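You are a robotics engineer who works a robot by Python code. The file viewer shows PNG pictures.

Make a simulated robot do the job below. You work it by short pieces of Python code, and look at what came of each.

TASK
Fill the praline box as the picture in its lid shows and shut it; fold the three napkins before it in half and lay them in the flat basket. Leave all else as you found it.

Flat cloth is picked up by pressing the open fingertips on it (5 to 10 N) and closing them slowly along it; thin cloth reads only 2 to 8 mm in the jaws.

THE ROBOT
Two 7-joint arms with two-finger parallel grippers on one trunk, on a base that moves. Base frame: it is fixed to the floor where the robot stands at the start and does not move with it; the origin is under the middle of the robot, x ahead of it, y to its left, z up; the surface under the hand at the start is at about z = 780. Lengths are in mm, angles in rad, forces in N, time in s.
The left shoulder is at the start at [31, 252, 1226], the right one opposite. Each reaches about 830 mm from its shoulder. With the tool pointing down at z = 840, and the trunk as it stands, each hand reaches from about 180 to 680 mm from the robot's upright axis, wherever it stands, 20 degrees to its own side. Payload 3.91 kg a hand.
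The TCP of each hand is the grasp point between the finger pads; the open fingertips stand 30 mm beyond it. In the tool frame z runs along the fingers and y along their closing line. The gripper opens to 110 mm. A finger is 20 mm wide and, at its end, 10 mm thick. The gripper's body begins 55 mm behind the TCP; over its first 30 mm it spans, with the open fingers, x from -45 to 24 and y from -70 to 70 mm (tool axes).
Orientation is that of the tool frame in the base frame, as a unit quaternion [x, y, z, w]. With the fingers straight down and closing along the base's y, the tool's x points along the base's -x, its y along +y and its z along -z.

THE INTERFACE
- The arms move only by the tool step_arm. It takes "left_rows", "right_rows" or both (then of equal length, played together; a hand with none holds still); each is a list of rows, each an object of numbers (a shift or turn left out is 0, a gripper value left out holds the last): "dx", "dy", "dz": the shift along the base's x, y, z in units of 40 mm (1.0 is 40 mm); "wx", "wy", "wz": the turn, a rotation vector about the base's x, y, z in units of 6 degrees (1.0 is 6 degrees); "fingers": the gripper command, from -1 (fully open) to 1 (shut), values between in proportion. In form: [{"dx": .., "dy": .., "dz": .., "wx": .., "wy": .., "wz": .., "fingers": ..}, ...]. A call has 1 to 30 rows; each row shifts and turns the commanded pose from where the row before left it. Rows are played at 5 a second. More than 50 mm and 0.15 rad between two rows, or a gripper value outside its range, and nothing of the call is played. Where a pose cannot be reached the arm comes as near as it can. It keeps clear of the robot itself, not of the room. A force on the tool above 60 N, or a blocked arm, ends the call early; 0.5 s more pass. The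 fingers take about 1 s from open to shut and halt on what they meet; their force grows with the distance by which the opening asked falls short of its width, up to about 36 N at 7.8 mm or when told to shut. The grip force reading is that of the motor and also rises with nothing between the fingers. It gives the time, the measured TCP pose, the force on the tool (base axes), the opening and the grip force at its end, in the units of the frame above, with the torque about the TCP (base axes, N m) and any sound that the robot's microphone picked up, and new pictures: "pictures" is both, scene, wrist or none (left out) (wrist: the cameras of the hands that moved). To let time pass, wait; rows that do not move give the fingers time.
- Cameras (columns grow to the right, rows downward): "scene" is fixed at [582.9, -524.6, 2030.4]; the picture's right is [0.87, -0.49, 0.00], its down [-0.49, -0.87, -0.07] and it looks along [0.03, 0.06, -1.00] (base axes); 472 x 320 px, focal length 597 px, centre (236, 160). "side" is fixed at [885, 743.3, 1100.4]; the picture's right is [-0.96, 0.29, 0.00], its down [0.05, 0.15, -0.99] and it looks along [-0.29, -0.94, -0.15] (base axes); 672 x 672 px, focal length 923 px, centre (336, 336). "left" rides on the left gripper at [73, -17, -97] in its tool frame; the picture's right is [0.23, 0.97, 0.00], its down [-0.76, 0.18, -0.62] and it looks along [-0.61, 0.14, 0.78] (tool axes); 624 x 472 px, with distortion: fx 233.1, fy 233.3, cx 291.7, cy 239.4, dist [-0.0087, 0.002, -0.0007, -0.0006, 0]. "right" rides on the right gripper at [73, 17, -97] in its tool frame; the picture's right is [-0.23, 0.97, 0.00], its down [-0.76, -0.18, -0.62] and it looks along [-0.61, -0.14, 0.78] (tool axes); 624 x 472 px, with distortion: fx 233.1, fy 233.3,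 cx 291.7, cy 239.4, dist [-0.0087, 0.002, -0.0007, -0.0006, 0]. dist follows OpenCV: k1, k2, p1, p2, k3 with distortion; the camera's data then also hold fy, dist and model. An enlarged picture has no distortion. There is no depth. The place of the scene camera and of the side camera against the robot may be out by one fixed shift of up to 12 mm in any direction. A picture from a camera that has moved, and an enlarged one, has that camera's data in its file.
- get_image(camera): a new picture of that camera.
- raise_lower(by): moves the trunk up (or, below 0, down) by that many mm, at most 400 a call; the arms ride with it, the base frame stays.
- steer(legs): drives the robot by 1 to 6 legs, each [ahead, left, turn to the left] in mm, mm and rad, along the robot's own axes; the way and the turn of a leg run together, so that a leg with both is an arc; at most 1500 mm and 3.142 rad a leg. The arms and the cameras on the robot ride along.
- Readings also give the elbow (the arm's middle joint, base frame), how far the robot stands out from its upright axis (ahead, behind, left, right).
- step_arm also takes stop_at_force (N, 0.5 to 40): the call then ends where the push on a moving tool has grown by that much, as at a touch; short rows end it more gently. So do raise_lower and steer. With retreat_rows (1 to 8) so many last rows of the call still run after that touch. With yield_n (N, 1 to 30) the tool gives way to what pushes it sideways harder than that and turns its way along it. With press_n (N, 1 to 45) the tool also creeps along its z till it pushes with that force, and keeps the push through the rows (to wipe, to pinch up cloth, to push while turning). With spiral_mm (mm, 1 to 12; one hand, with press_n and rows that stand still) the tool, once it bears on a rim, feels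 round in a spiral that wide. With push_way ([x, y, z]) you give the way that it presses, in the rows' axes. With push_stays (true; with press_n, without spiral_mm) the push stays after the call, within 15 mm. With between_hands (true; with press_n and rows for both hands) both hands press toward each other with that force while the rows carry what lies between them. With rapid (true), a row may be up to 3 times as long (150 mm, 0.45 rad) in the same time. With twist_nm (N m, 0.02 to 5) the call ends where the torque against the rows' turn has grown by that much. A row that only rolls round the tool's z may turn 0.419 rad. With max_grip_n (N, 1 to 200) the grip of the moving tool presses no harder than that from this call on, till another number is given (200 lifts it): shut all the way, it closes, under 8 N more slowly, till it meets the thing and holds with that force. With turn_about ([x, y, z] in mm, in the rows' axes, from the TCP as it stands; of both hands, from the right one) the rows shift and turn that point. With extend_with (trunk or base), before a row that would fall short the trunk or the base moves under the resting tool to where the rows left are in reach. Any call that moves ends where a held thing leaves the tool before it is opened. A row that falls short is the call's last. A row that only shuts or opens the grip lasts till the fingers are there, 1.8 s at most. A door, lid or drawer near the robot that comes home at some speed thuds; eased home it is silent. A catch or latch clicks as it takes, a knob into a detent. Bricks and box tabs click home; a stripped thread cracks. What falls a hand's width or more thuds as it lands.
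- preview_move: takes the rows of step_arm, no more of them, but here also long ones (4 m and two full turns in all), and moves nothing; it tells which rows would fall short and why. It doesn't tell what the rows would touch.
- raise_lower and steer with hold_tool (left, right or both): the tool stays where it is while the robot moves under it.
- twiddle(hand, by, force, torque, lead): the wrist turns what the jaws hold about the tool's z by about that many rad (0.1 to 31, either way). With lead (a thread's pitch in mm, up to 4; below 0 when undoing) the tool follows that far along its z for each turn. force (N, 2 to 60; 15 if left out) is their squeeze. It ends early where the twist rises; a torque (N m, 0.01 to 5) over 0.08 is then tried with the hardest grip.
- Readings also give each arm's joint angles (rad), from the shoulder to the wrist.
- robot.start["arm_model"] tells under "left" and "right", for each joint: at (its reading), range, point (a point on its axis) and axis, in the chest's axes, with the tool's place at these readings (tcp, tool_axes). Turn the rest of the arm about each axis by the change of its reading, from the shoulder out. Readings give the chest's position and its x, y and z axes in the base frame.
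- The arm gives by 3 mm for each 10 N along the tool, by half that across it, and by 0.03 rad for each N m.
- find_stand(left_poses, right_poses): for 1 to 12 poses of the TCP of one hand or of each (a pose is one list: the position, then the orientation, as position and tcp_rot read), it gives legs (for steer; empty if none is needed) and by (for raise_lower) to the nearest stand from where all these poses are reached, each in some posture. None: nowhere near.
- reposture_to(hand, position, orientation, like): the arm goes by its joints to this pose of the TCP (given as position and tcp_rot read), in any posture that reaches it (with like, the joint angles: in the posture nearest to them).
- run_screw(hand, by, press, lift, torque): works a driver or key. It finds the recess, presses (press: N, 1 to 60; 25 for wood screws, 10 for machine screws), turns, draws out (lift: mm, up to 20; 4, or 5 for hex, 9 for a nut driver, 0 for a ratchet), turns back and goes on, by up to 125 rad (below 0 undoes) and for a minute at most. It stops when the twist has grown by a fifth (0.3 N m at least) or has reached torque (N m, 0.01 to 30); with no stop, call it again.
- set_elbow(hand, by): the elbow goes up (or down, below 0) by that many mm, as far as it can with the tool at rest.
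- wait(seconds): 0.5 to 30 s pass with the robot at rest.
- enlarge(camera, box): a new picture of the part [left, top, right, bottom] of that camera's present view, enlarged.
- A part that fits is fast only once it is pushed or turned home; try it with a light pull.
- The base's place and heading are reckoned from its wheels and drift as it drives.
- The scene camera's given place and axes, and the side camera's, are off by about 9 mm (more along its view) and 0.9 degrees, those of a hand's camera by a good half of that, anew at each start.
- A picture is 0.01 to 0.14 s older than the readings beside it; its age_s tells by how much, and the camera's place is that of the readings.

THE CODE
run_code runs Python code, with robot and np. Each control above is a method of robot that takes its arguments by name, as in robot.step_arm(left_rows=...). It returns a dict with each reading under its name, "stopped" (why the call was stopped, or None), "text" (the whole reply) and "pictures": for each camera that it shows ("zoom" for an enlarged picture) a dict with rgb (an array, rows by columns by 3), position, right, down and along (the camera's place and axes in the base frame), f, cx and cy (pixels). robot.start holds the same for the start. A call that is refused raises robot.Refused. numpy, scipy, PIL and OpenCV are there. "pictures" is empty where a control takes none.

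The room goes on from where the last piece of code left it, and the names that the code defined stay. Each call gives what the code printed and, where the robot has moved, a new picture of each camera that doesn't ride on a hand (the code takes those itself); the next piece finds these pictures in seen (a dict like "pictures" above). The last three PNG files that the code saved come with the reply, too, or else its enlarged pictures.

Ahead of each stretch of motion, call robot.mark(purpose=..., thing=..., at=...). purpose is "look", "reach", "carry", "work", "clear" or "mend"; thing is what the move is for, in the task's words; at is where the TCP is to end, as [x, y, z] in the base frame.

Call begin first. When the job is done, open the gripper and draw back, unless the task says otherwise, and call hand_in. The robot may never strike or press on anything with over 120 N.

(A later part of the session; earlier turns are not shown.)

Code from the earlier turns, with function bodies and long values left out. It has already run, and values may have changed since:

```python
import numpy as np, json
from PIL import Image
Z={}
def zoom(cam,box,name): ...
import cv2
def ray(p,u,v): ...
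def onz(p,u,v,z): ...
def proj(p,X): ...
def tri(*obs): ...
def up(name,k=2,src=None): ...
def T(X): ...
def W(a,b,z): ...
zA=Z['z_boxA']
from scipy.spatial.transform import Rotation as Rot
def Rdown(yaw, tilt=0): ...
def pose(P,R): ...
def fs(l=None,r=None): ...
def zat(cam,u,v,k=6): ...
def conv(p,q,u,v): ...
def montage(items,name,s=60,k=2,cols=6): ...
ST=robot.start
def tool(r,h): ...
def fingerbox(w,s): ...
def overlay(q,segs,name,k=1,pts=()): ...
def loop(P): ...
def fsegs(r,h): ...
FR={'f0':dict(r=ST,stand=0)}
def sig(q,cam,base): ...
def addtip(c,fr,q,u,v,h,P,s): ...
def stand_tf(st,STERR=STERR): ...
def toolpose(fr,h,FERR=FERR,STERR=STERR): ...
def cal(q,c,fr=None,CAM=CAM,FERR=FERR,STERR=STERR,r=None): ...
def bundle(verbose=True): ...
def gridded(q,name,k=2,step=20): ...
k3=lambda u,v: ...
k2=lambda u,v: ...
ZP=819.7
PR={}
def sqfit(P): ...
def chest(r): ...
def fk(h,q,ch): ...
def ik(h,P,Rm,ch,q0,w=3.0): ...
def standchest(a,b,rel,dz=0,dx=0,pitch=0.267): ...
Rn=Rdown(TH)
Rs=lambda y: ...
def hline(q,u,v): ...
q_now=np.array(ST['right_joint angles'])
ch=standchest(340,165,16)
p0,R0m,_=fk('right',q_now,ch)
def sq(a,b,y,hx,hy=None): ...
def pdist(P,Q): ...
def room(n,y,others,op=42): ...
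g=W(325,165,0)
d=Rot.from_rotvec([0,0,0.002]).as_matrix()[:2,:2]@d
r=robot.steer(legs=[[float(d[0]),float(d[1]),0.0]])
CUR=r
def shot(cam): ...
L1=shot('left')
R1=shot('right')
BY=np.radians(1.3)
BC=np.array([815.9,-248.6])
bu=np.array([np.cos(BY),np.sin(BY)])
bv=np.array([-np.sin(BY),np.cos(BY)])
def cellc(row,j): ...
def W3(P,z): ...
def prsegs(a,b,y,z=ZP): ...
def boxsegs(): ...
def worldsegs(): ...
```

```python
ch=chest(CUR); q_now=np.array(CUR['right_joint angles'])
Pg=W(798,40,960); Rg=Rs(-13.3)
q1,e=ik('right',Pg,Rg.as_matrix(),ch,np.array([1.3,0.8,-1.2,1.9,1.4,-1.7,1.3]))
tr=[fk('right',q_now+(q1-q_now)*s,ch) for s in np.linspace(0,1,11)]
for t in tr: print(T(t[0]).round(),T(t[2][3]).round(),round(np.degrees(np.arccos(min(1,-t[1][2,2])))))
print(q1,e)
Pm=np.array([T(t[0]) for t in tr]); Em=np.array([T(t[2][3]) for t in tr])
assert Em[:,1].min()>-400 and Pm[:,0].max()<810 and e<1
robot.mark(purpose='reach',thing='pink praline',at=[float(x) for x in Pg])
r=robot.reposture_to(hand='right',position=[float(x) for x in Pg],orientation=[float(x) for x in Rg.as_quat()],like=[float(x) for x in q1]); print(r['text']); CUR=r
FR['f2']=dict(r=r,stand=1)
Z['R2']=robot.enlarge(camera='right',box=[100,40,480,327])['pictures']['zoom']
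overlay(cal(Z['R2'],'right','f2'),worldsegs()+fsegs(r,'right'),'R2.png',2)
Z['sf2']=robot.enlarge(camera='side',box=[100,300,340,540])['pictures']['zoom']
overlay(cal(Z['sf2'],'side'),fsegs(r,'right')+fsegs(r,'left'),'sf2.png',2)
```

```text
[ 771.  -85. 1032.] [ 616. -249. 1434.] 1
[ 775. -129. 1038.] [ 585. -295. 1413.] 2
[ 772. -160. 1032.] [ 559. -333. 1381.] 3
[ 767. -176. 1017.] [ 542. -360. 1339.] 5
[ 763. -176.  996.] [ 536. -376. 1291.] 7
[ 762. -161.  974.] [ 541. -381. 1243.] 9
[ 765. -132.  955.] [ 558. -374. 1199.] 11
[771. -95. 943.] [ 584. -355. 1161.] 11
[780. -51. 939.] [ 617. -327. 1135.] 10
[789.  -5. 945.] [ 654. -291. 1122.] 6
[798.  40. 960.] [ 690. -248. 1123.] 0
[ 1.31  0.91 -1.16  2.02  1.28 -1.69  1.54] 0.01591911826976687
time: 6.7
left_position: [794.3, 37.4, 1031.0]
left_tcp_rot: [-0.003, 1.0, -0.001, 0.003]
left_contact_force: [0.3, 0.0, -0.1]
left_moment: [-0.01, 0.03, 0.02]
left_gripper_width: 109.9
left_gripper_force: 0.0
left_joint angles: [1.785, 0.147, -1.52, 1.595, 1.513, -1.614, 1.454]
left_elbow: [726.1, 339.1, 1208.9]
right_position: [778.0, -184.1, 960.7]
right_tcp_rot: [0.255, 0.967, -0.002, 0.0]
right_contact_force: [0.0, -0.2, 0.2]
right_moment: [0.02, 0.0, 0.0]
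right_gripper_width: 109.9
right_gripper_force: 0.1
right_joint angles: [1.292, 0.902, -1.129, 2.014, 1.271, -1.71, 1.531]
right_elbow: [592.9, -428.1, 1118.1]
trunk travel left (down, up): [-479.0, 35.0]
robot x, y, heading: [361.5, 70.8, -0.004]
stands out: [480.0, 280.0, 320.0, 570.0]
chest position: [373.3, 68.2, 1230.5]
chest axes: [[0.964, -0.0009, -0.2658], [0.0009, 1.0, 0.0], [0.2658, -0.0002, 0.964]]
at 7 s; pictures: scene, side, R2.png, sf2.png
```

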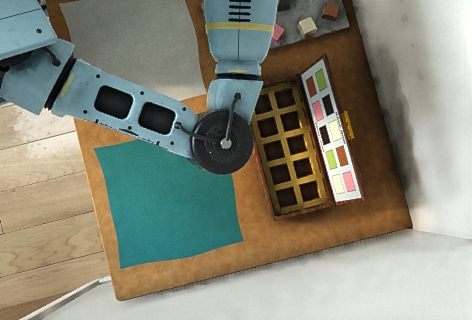

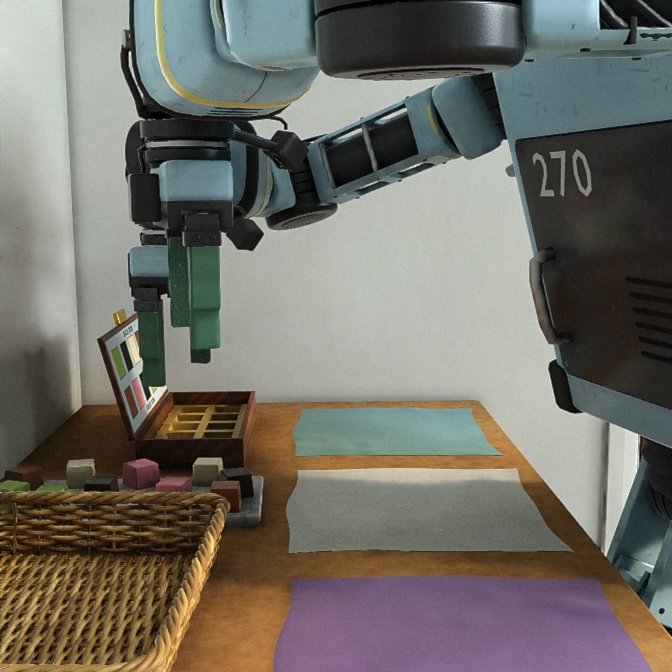

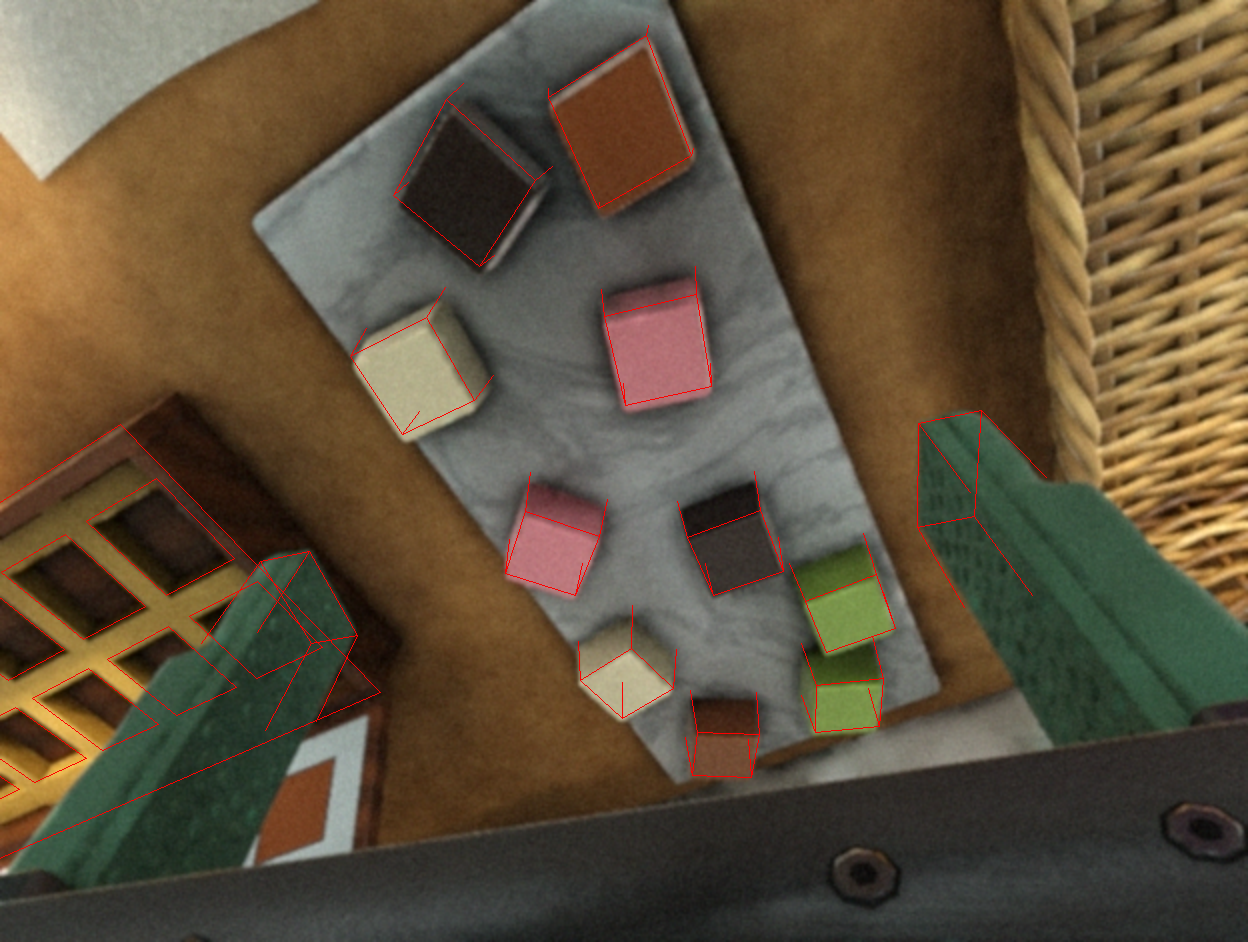

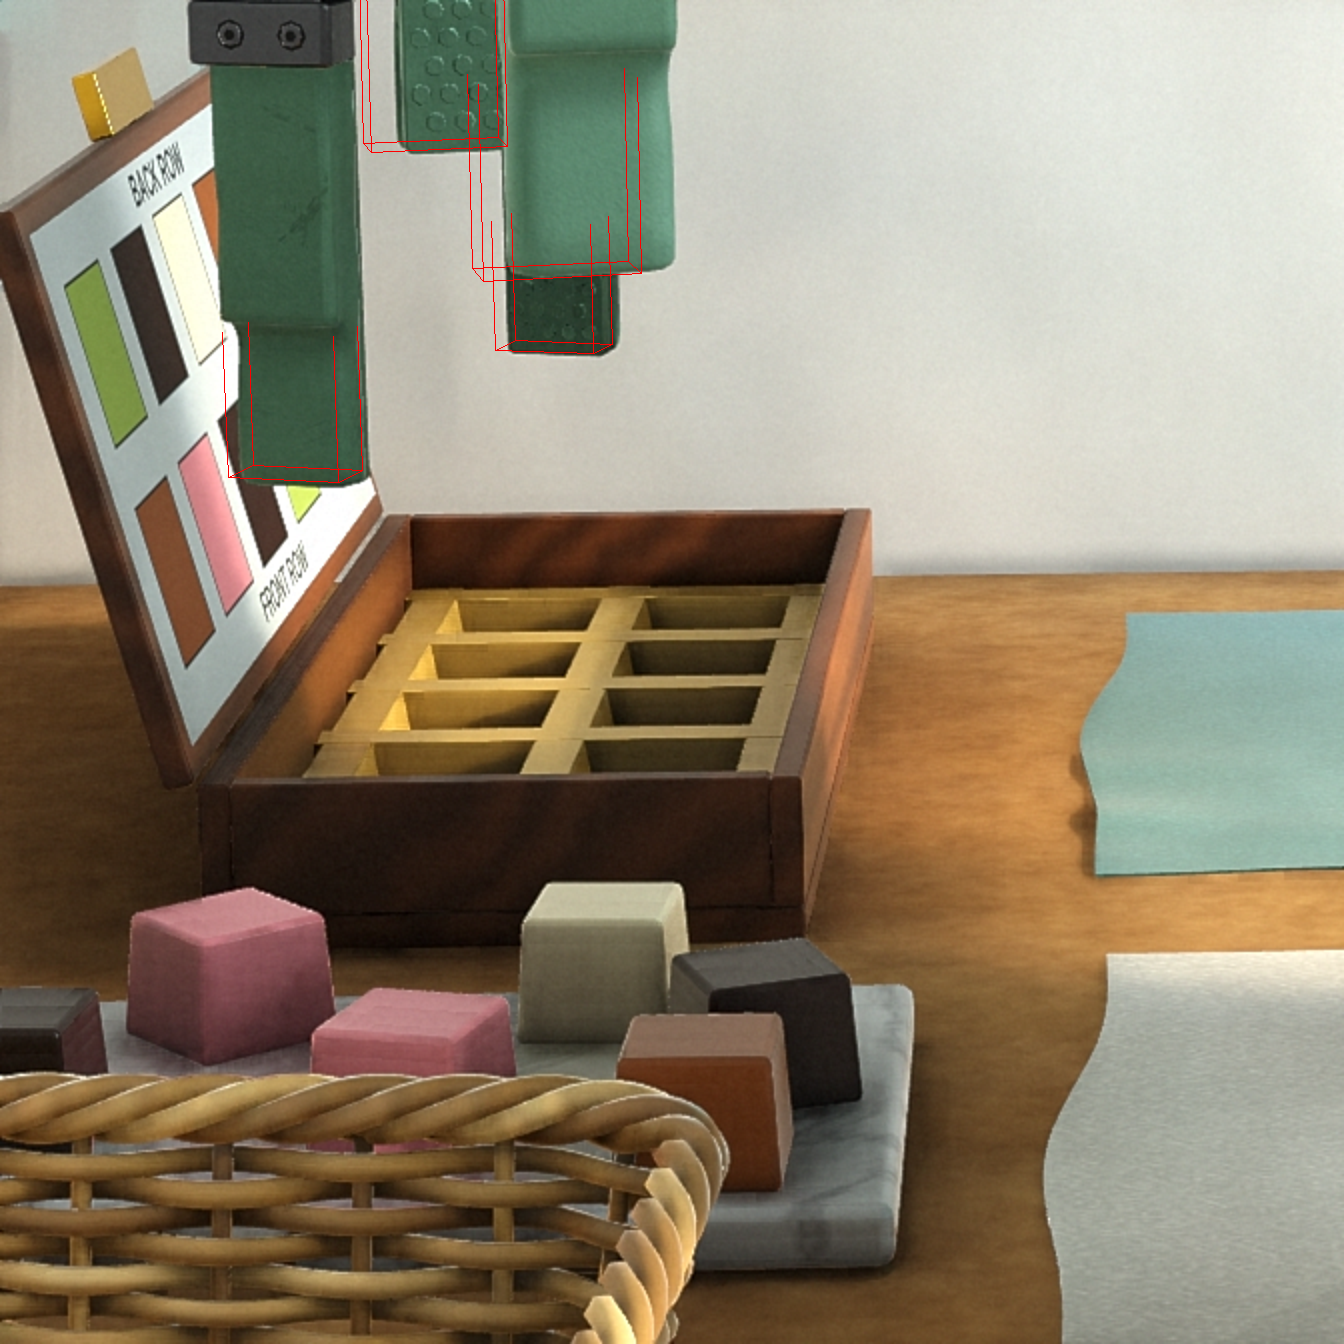

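```python
from scipy.spatial.transform import Slerp
from scipy.ndimage import map_coordinates, gaussian_filter
def fcmd(w): return float(np.clip(1-2*w/110,-1,1))
def rounded(P,rad):
    P=[np.array(p,float) for p in P]; out=[P[0]]; key=[0]
    for i in range(1,len(P)-1):
        a,b=P[i-1]-P[i],P[i+1]-P[i]; la,lb=np.linalg.norm(a),np.linalg.norm(b)
        rr=rad[i-1] if np.ndim(rad) else rad
        ra=min(rr,la*(.95 if i==1 else .5)); rb=min(rr,lb*(.95 if i==len(P)-2 else .5))
        p0,p2=P[i]+a/max(la,1e-9)*ra,P[i]+b/max(lb,1e-9)*rb
        for k,t in enumerate(np.linspace(0,1,9)):
            out.append((1-t)**2*p0+2*t*(1-t)*P[i]+t*t*p2)
            if k==4: key.append(len(out)-1)
    out.append(P[-1]); key.append(len(out)-1)
    out=np.array(out); s=np.concatenate([[0],np.cumsum(np.linalg.norm(np.diff(out,axis=0),axis=1)+1e-6)])
    return out,s,s[key]
def ease(n,k=2):
    v=np.array([min(1,(i+.6)/(k+.6),(n-i-.4)/(k+.6)) for i in range(n)]); return np.concatenate([[0],np.cumsum(v)/v.sum()])
def plan(Ps,Rots,Ws=None,rad=25,v=36,wmax=0.13,n=None):
    """Ps: waypoints (first = start); Rots, Ws: per waypoint. returns list of (P,R,w)"""
    pts,s,ks=rounded(Ps,rad); sl=Slerp(ks,Rot.concatenate(Rots))
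    ss=np.linspace(0,s[-1],200); Pp=np.array([np.interp(ss,s,pts[:,i]) for i in range(3)]).T; Rr=sl(np.clip(ss,0,ks[-1]))
    cost=np.concatenate([[0],np.cumsum(np.maximum(np.linalg.norm(np.diff(Pp,axis=0),axis=1)/v,(Rr[1:]*Rr[:-1].inv()).magnitude()/wmax)+1e-9)])
    if n is None:
        n=2
        while np.diff(ease(n)).max()*cost[-1]>1.0: n+=1
    st=np.interp(ease(n)*cost[-1],cost,ss)
    return [(np.array([np.interp(t,s,pts[:,i]) for i in range(3)]),sl(min(t,ks[-1])),None if Ws is None else float(np.interp(t,ks,Ws))) for t in st]
def rows_of(pl):
    rows=[]
    for (p0,r0,_),(p1,r1,w) in zip(pl[:-1],pl[1:]):
        d=(p1-p0)/40; wv=np.degrees((r1*r0.inv()).as_rotvec())/6
        row=dict(dx=float(d[0]),dy=float(d[1]),dz=float(d[2]),wx=float(wv[0]),wy=float(wv[1]),wz=float(wv[2]))
        if w is not None: row['fingers']=fcmd(w)
        rows.append(row)
    return rows
def brief(r,hs=('right',)):
    for h in hs:
        p,R_=tool(r,h); print(h,'T',T(p).round(1),'F',r[h+'_contact_force'],'w',r[h+'_gripper_width'],'g',r[h+'_gripper_force'],'elbow',T(r[h+'_elbow']).round(),'q',np.array(r[h+'_joint angles']))
    ex={k:v for k,v in r.items() if k not in ST and k!='pictures'}
    print('t',r['time'],'stopped',r['stopped'],ex)
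def go(**kw):
    global CUR
    CUR=robot.step_arm(**kw); brief(CUR,[h for h in('left','right') if h+'_rows' in kw]); return CUR
def fl(P): return [float(x) for x in P]
def fingermask(q,r,h,held=False):
    p,R_=tool(r,h); w=r[h+'_gripper_width']; m=np.zeros(q['rgb'].shape[:2],np.uint8)
    bx=[[(x,s*y,z) for x in(-12,12) for y in(w/2-1.5,w/2+(12 if z0>0 else 17)) for z in(z0,z1)] for s in(1,-1) for z0,z1 in((3,31.5),(-45,7))]
    if held: bx.append([(x,y,z) for x in(-18,18) for y in(-17,17) for z in(14,46)])
    for B in bx:
        uv=np.array([proj(q,p+R_.apply(b)) for b in B]); cv2.fillConvexPoly(m,cv2.convexHull(uv.astype(np.int32)),1)
    uv=np.array([proj(q,p+R_.apply(b)) for b in [(26,-62,-54),(26,62,-54),(26,62,-75),(26,-62,-75)]]); cv2.fillConvexPoly(m,cv2.convexHull(uv.astype(np.int32)),1)
    return m
def projn(q,X):
    X=X-np.array(q['position']); z=X@q['along']; return np.stack([q['f']*(X@q['right'])/z+q['cx'],q.get('fy',q['f'])*(X@q['down'])/z+q['cy']],-1)
def align(q,segs,mask=None,dof=2,rng=5,sg=1.5,center=None):
    """world shift (base axes) of the model that best fits the picture's edges"""
    im=np.log(q['rgb'].astype(float)+25); H,Wd=im.shape[:2]
    gx=[gaussian_filter(im[...,c],sg,order=(0,1)) for c in range(3)]; gy=[gaussian_filter(im[...,c],sg,order=(1,0)) for c in range(3)]
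    X=[];N=[]
    for a,b in segs:
        n=max(3,int(np.linalg.norm(b-a)/2)); t=np.linspace(.15,.85,n)[:,None]; P=a+(b-a)*t
        d=proj(q,b)-proj(q,a); d/=np.linalg.norm(d); X.append(P); N.append(np.tile([-d[1],d[0]],(n,1)))
    X=np.concatenate(X);N=np.concatenate(N); uv=projn(q,X)
    ok=(uv[:,0]>12)&(uv[:,0]<Wd-12)&(uv[:,1]>12)&(uv[:,1]<H-12)
    if mask is not None: ok&=cv2.dilate(mask,np.ones((9,9)))[np.clip(uv[:,1],0,H-1).astype(int),np.clip(uv[:,0],0,Wd-1).astype(int)]==0
    X,N=X[ok],N[ok]; c0=X.mean(0) if center is None else center
    def score(d):
        Y=X+np.array([d[0],d[1],d[2] if len(d)>2 else 0])
        if len(d)>3: Y=Y+np.cross([0,0,np.radians(d[3])],X-c0)
        uv=projn(q,Y); co=[uv[:,1],uv[:,0]]
        g=sum((map_coordinates(gx[c],co,order=1,mode='nearest')*N[:,0]+map_coordinates(gy[c],co,order=1,mode='nearest')*N[:,1])**2 for c in range(3))
        return (g**.35).mean()
    gs=np.arange(-rng,rng+.01,.5); best=max(((score([x,y]),x,y) for x in gs for y in gs))
    from scipy.optimize import minimize
    x0=np.array([best[1],best[2]]+[0]*(dof-2),float)
    so=minimize(lambda d:-score(d),x0,method='Nelder-Mead',options=dict(initial_simplex=np.vstack([x0,x0+.7*np.eye(dof)]),xatol=.02,fatol=1e-6))
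    return so.x,-so.fun,len(X)
def prvis(q,a,b,y,z=ZP):
    t=W3(sq(a,b,y,13.4),z-.3); f=W3(sq(a,b,y,14.9),z-25.2); c=W(a,b,z-13); o=np.array(q['position']); vis=[]
    for i in range(4):
        j=(i+1)%4; n=np.cross(f[j]-f[i],t[i]-f[i]); n*=np.sign(n@(f[i]-c)); vis.append(n@(o-f[i])>0)
    s=loop(t)
    for i in range(4):
        if vis[i]: s.append((f[i],f[(i+1)%4]))
        if vis[i]!=vis[i-1]: s.append((t[i],f[i]))
    return s
def cellsegs(cells=None): 
    s=[]
    for row in('front','back'):
        for j in range(5):
            if cells is None or (row,j) in cells: s+=loop(W3(sq(*cellc(row,j),BY,18.75),801))
    return s
q=cal(Z['R2'],'right',r=CUR); m=fingermask(q,CUR,'right')
for n in PR:
    d,sc,k=align(q,prvis(q,*PR[n]),m); print(n,T([*d,0])[:2],round(sc,3),k)
d,sc,k=align(q,sum([prvis(q,*PR[n]) for n in PR],[]),m,dof=4); print('all',T(d[:3]),d[3],sc)
q=cal(Z['R1b'],'right',r=FR['f1']['r']); d,sc,k=align(q,cellsegs(),None,dof=4); print('cells f1',T(d[:3]),d[3],sc)
q=cal(Z['R1a'],'right',r=FR['f1']['r']); d,sc,k=align(q,sum([prvis(q,*PR[n]) for n in PR],[]),fingermask(q,FR['f1']['r'],'right'),dof=4); print('pral f1',T(d[:3]),d[3],sc)
p,R_=tool(CUR,'right'); a,b,y=PR['pink1']
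Pg=W(a+1,b,866)
robot.mark(purpose='reach',thing='pink praline',at=fl(W(a+1,b,837)))
go(right_rows=rows_of(plan([p,Pg],[R_,Rs(np.degrees(y))],[110,44],v=24)),max_grip_n=5)
def handpic(h='right',box=(150,70,430,282)):
    return cal(robot.enlarge(camera=h,box=list(box))['pictures']['zoom'],h,r=CUR)
q=handpic(); m=fingermask(q,CUR,'right'); Z['h1']=q
d,sc,k=align(q,prvis(q,*PR['pink1']),m); print('pink1',T([*d,0]),sc,k)
d4,sc,k=align(q,sum([prvis(q,*PR[n]) for n in PR],[]),m,dof=4); print('all',T(d4[:3]),d4[3],sc,k)
overlay(q,[(a_+[*d,0],b_+[*d,0]) for a_,b_ in prvis(q,*PR['pink1'])]+fsegs(CUR,'right'),'h.png',2)
qs=cal(robot.enlarge(camera='side',box=[110,400,240,530])['pictures']['zoom'],'side'); overlay(qs,fsegs(CUR,'right')+prsegs(*PR['pink1']),'s.png',1)
```

```text
dark2 [ 2.67 -0.92] 0.292 104
white1 [ 2.5 -1.8] 0.307 104
pink2 [ 1.4  -1.57] 0.216 104
white2 [ 1.99 -1.65] 0.247 104
brown2 [ 2.08 -1.15] 0.226 83
brown1 [ 2.   -0.54] 0.279 104
pink1 [ 2.38 -0.61] 0.262 104
dark1 [ 1.45 -1.03] 0.281 104
green1 [ 1.94 -0.92] 0.241 104
green2 [ 2.27 -1.1 ] 0.221 104
all [ 2.22 -1.06  0.21] -0.08710456726287837 0.2481557145070828
cells f1 [ 1.79 -1.79 -3.09] 0.15902829901025697 0.4273179369147821
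pral f1 [ 0.73 -1.56  0.23] 0.08679832996134049 0.2261663609100527
right T [804.7  50.3 864.6] F [0.0, -0.2, 0.0] w 88.1 g 0.1 elbow [ 679. -231. 1078.] q [ 1.15  0.84 -1.2   1.87  1.1  -1.53  1.47]
t 8.5 stopped None {"right joints allow a turn about the tool's z of": [1.92, -4.538]}
pink1 [ 2.04 -1.03  0.  ] 0.18288921572365613 104
all [ 2.61 -0.94 -1.07] -0.15898741791569215 0.2034344644080806 516
at 10 s; pictures: scene, side, h.png, s.png
```

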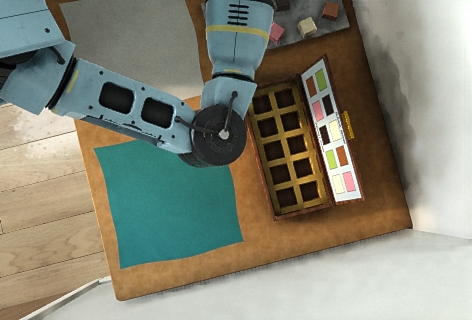

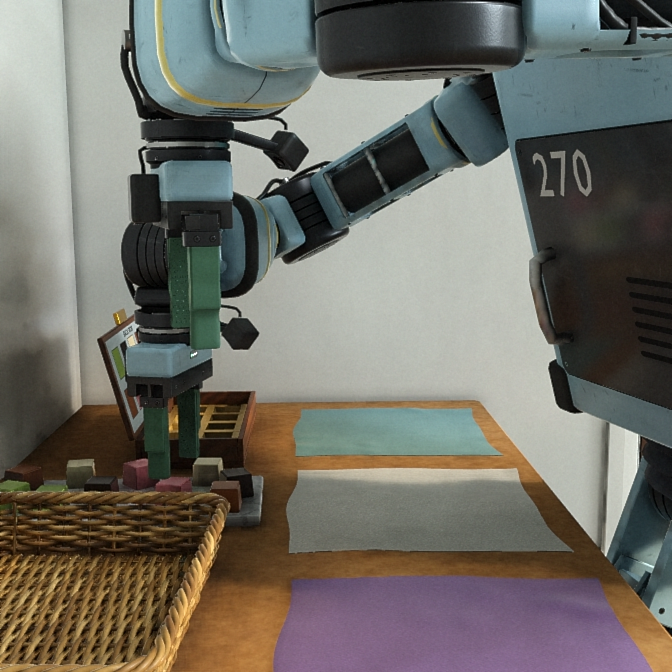

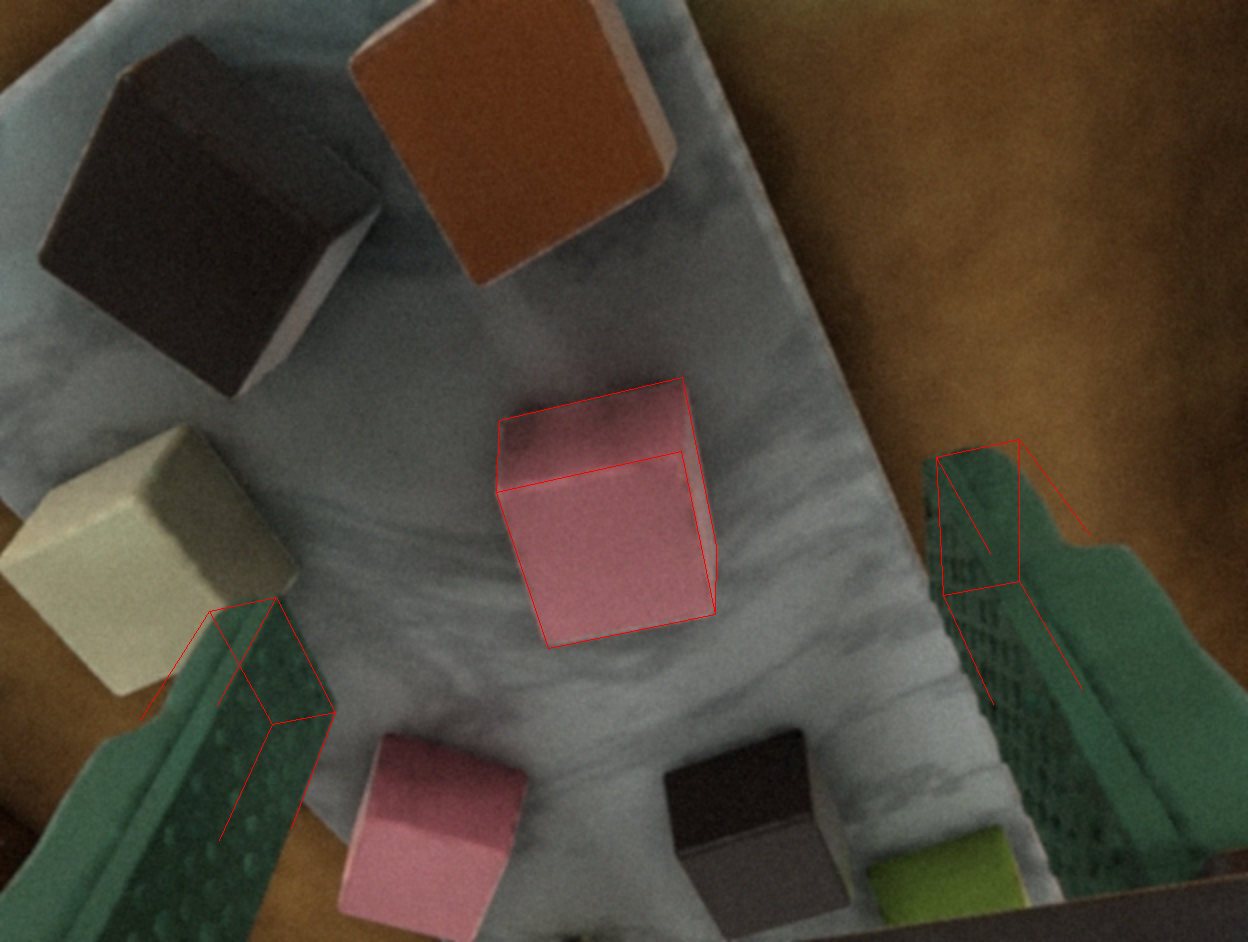

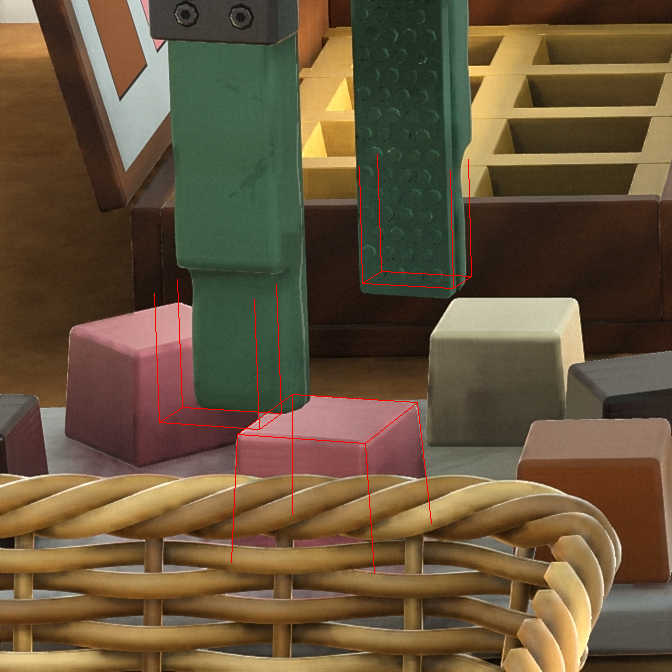

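```python
g=robot.get_image(camera='right'); print(g['text'],g['taken'])
r2=dict(CUR); r2['right_gripper_width']=44
q=handpic(); 
overlay(q,[(a_+[*d,0],b_+[*d,0]) for a_,b_ in prvis(q,*PR['pink1'])]+fsegs(r2,'right'),'h.png',2)
qs=cal(robot.enlarge(camera='side',box=[110,400,240,530])['pictures']['zoom'],'side'); overlay(qs,fsegs(r2,'right')+prsegs(*PR['pink1']),'s.png',1)
cR=cal(Z['R1b'],'right','f1')
for z in (789,790,791,792,793):
    s=[]
    for row in('front','back'):
        for j in range(2,5):
            for hw in (16.5,): 
                P=W3(sq(*cellc(row,j),BY,hw),z); s+=[(P[0],P[1]),(P[1],P[2])]
cA=cal(zA,'scene')
print('cell floor corners (scene, z=790)',[T(onz(cA,*k2(*p),790.5)) for p in [(172,236),(298,203),(356,187),(482,153)]])
print('cell top corners',[T(onz(cA,*k2(*p),801)) for p in [(164,222),(305,186),(350,173),(492,136)]])
print('floor corner by two views',T(tri((cA,*k2(172+52,236+186)),(cR,*k2(0,0)))[0]) if 0 else '')
for a_,b_ in [((225,421),(790,222)),((408,369),(832,405))]:
    X,e=tri((cA,*k2(*a_)),(cR,*k2(*b_))); print(T(X),e)
```

```text
taken 
cell floor corners (scene, z=790) [array([ 771.35, -134.46,  790.5 ]), array([ 805.22, -133.56,  790.5 ]), array([ 820.87, -132.94,  790.5 ]), array([ 854.83, -131.78,  790.5 ])]
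cell top corners [array([ 769.61, -132.16,  801.  ]), array([ 807.15, -131.39,  801.  ]), array([ 819.22, -130.77,  801.  ]), array([ 857.1 , -129.81,  801.  ])]
floor corner by two views 
[ 766.45 -193.2   848.62] [4.067756102509761, 4.067756102509582]
[ 813.1  -191.91  845.65] [5.141266625347689, 5.141266625347728]
at 11 s; pictures: h.png, s.png
```

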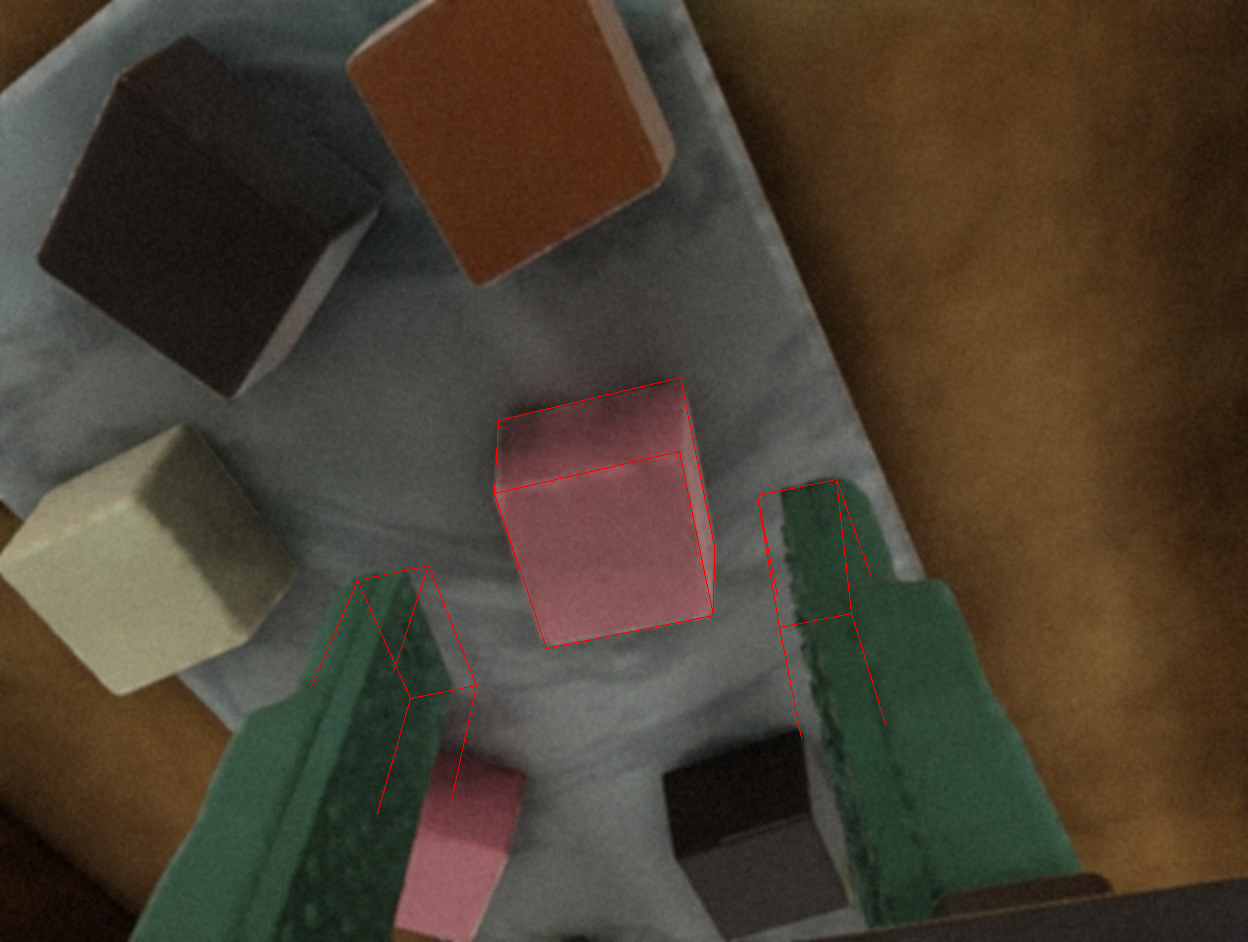

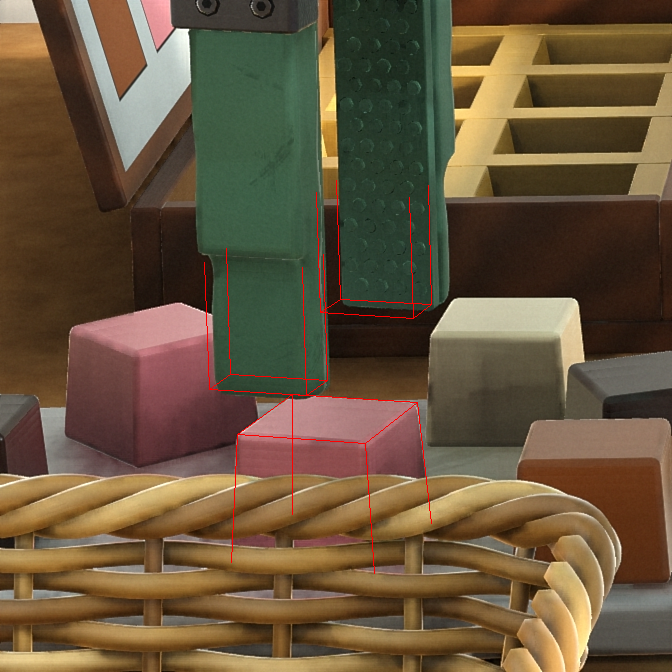

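```python
OFF=np.array([2.2,-1.0])
p,R_=tool(CUR,'right'); a,b,y=PR['pink1']
Pg=W(a+OFF[0],b+OFF[1],837)
rows=rows_of(plan([p,Pg],[R_,Rs(np.degrees(y))],[44,40],v=12))+[dict(fingers=1.0)]
print(len(rows))
go(right_rows=rows,max_grip_n=5)
q=handpic(box=(200,110,400,261)); 
def heldsegs(r,x=0,y=0,top=17.3):
    p,R_=tool(r,'right'); t=[p+R_.apply([x+i*13.4,y+j*13.4,top]) for i,j in((-1,-1),(1,-1),(1,1),(-1,1))]; f=[p+R_.apply([x+i*15,y+j*15,top+25.7]) for i,j in((-1,-1),(1,-1),(1,1),(-1,1))]
    return loop(t)+[(t[1],f[1]),(t[2],f[2]),(f[1],f[2])]
overlay(q,heldsegs(CUR)+fsegs(CUR,'right'),'h.png',2)
qs=cal(robot.enlarge(camera='side',box=[110,400,240,530])['pictures']['zoom'],'side'); overlay(qs,fsegs(CUR,'right')+prsegs(*PR['pink1']),'s.png',1)
```

```text
5
right T [806.8  49.5 837.7] F [0.0, 0.1, 0.5] w 28.1 g 2.8 elbow [ 675. -227. 1067.] q [ 1.11  0.81 -1.22  1.81  1.06 -1.49  1.44]
t 13.2 stopped None {"right joints allow a turn about the tool's z of": [2.094, -4.538]}
at 13 s; pictures: scene, side, h.png, s.png
```

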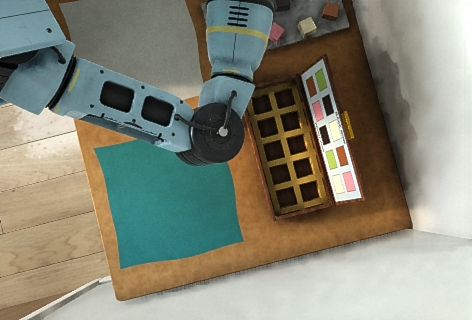

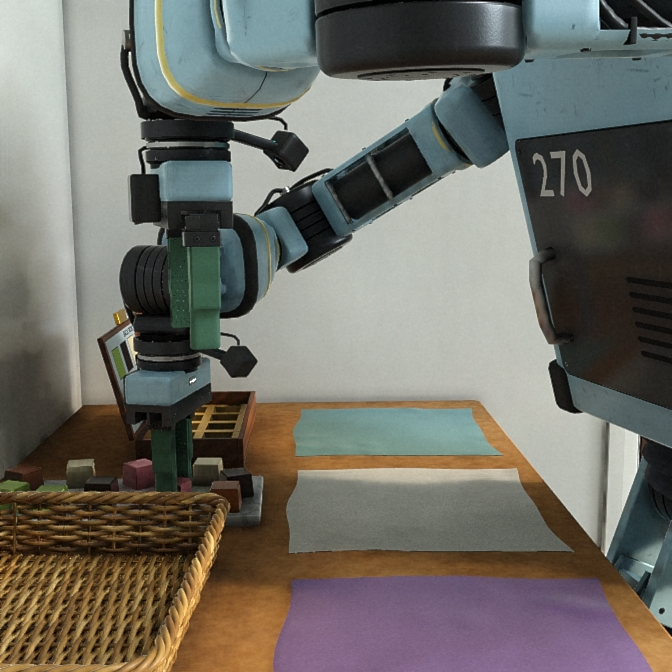

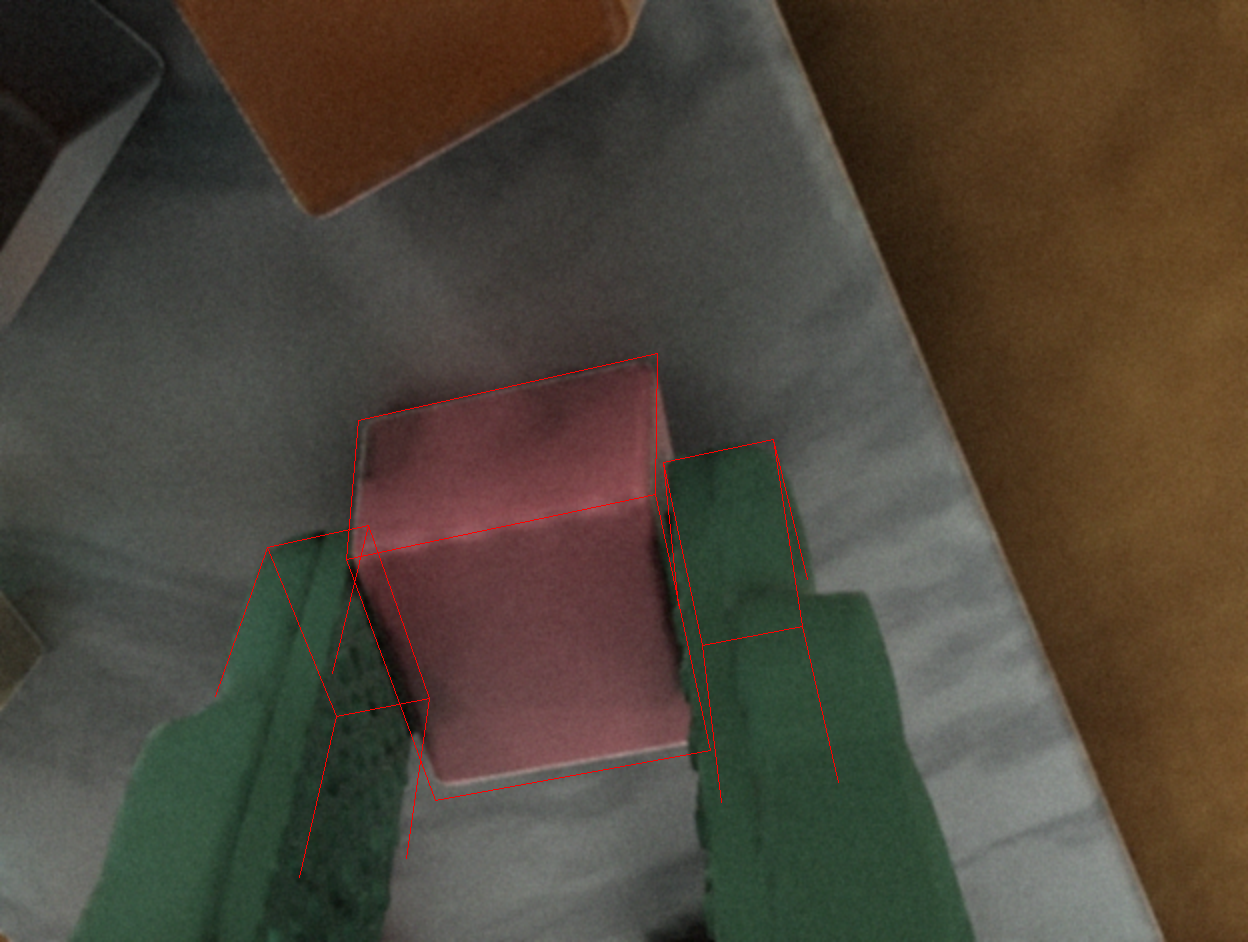

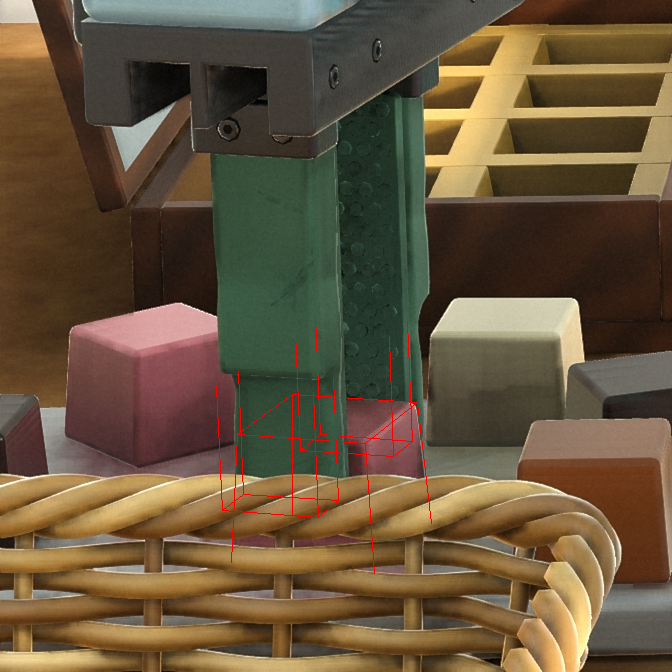

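```python
ZC=890
def carry(cell,zh=856,lean=0,via=None):
    p,R_=tool(CUR,'right'); c=cellc(*cell)+OFFB; Rg=Rs(np.degrees(BY)); t=T(p)
    robot.mark(purpose='carry',thing=THING,at=fl(W(*c,834.5)))
    Ps=[p,W(t[0],t[1],ZC)]+[W(*v_,ZC) for v_ in (via or [])]+[W(*c,ZC),W(*c,zh)]
    n=len(via or []); sl=Slerp([0,1],Rot.concatenate([R_,Rg]))
    rs=[R_,R_]+[sl((i+1)/(n+1)) for i in range(n)]+[Rg,Rg]
    rows=rows_of(plan(Ps,rs,None,rad=[16]+[60]*n+[18],v=36)); 
    pv=robot.preview_move(right_rows=rows)['text']
    assert 'every row' in pv,pv
    return go(right_rows=rows)
def heldfit(q):
    p,R_=tool(CUR,'right'); zt=HELDTOP
    t=[p+R_.apply([i*13.2,j*13.2,zt+.3]) for i,j in((-1,-1),(1,-1),(1,1),(-1,1))]; f=[p+R_.apply([i*14.6,j*14.6,zt+25.2]) for i,j in((-1,-1),(1,-1),(1,1),(-1,1))]
    s=[(t[1],t[2]),(t[3],t[0]),(f[1],f[2]),(t[1],f[1]),(t[2],f[2])]
    d,sc,k=align(q,s,None,rng=3); return np.array([*d,0]),s,sc
def boxcheck(cell,name='h.png'):
    q=handpic(box=(110,50,450,307)); m=fingermask(q,CUR,'right',held=True)
    for c in FILLED:
        uv=np.array([proj(q,P) for z in(795,818) for P in W3(sq(*cellc(*c),BY,18),z)]); cv2.fillConvexPoly(m,cv2.convexHull(uv.astype(np.int32)),1)
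    segs=cellsegs(); c0=W(*cellc(*cell),801)
    d,sc,k=align(q,segs,m,dof=2); d4,sc4,k=align(q,segs,m,dof=4,center=c0)
    hd,hs,hsc=heldfit(q)
    print('cells shift',T([*d,0])[:2],round(sc,3),k,'| 4dof',T(d4[:3]),round(d4[3],2),round(sc4,3),'| held',T(hd)[:2],round(hsc,3))
    overlay(q,[(a_+[*d,0],b_+[*d,0]) for a_,b_ in segs]+[(a_+hd,b_+hd) for a_,b_ in hs],name,2)
    return T([*d,0])[:2],T(hd)[:2],d4
FILLED=[]; OFFB=np.array([2.2,-1.0]); THING='pink praline'; HELDTOP=CUR['right_position'][2]-ZP
carry(('front',1))
res=boxcheck(('front',1))
qs=cal(robot.enlarge(camera='side',box=[130,360,260,490])['pictures']['zoom'],'side'); overlay(qs,fsegs(CUR,'right')+heldsegs(CUR,top=HELDTOP),'s.png',1)
```

```text
right T [ 791.8 -201.   856.2] F [0.2, -0.3, 0.1] w 27.4 g 4.1 elbow [ 569. -366. 1179.] q [ 0.94  1.45 -1.15  1.88  1.31 -1.15  0.73]
t 16.0 stopped None {"right joints allow a turn about the tool's z of": [2.269, -3.665]}
cells shift [ 2.91 -1.92] 0.337 407 | 4dof [ 3.77 -3.11 -1.68] -0.04 0.372 | held [-0.11  0.57] 0.427
at 16 s; pictures: scene, side, h.png, s.png
```

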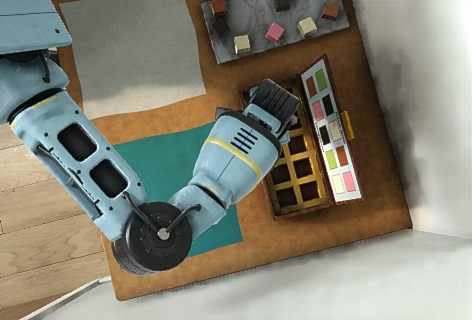

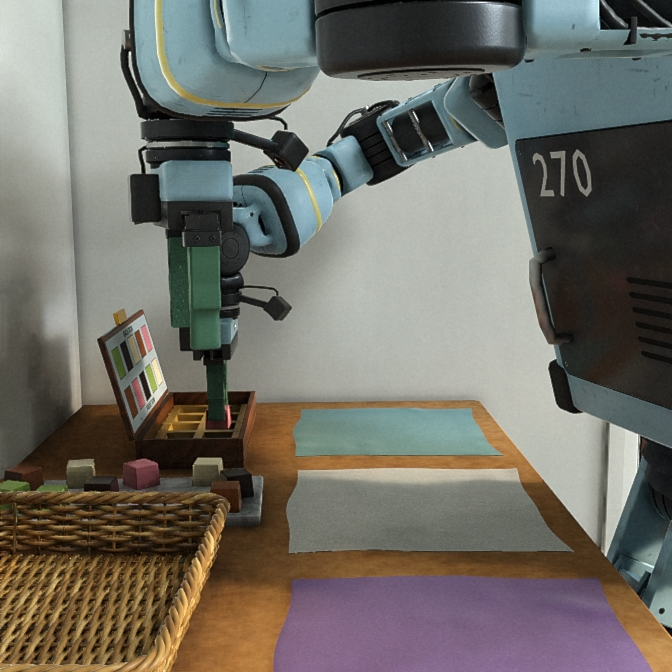

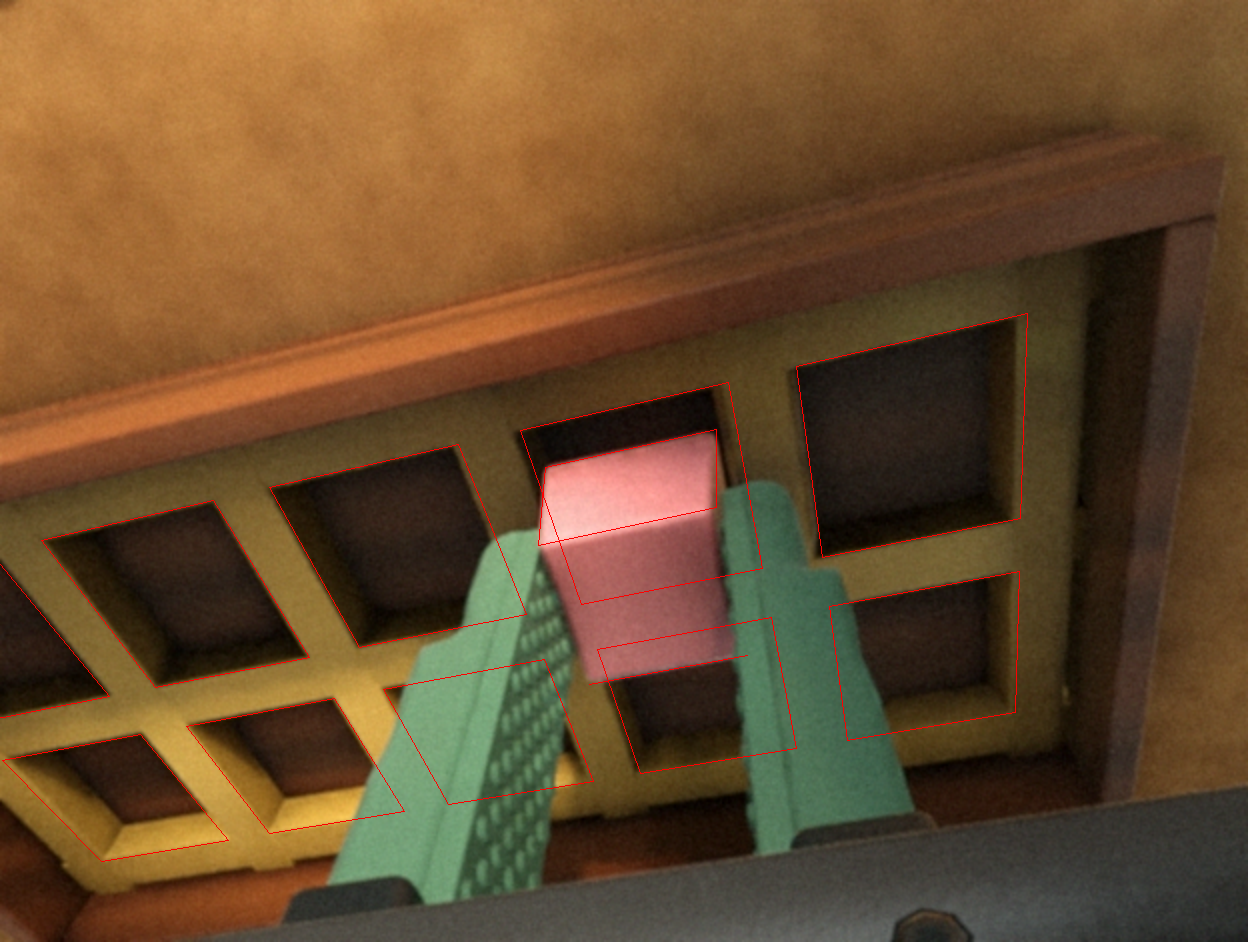

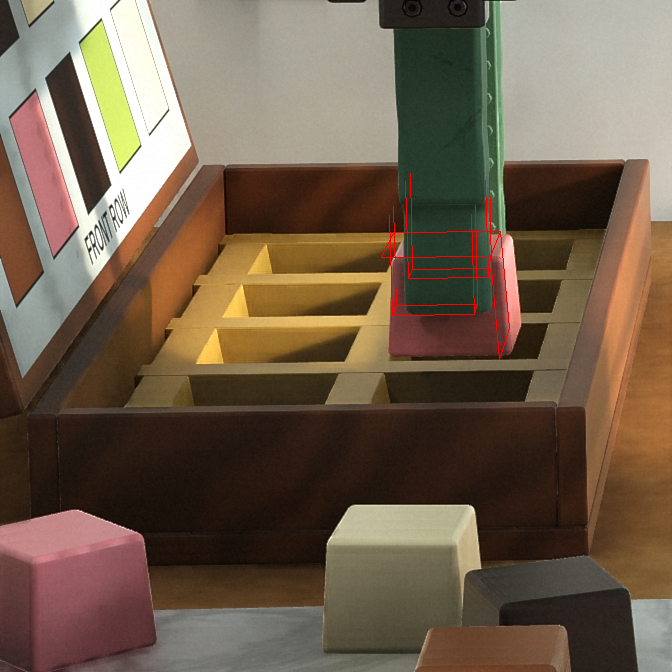

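```python
OFFB=np.array([3.2,-2.5])
p,R_=tool(CUR,'right'); c=cellc('front',1)+OFFB
rows=rows_of(plan([p,W(*c,848),W(*c,834)],[R_,Rs(1.3),Rs(1.3)],None,rad=4,v=5))
print(len(rows))
go(right_rows=rows,stop_at_force=2.5)
q=handpic(box=(200,110,400,261)); overlay(q,heldsegs(CUR,top=HELDTOP),'h.png',2)
qs=cal(robot.enlarge(camera='side',box=[130,360,260,490])['pictures']['zoom'],'side'); overlay(qs,prsegs(*cellc('front',1),BY,z=816.5)[:4],'s.png',2)
```

```text
7
right T [ 793.7 -202.2  833.3] F [0.1, -0.1, 0.1] w 27.4 g 4.4 elbow [ 573. -363. 1169.] q [ 0.91  1.41 -1.17  1.83  1.29 -1.1   0.71]
t 17.8 stopped None {"right joints allow a turn about the tool's z of": [2.269, -3.665]}
at 18 s; pictures: scene, side, h.png, s.png
```

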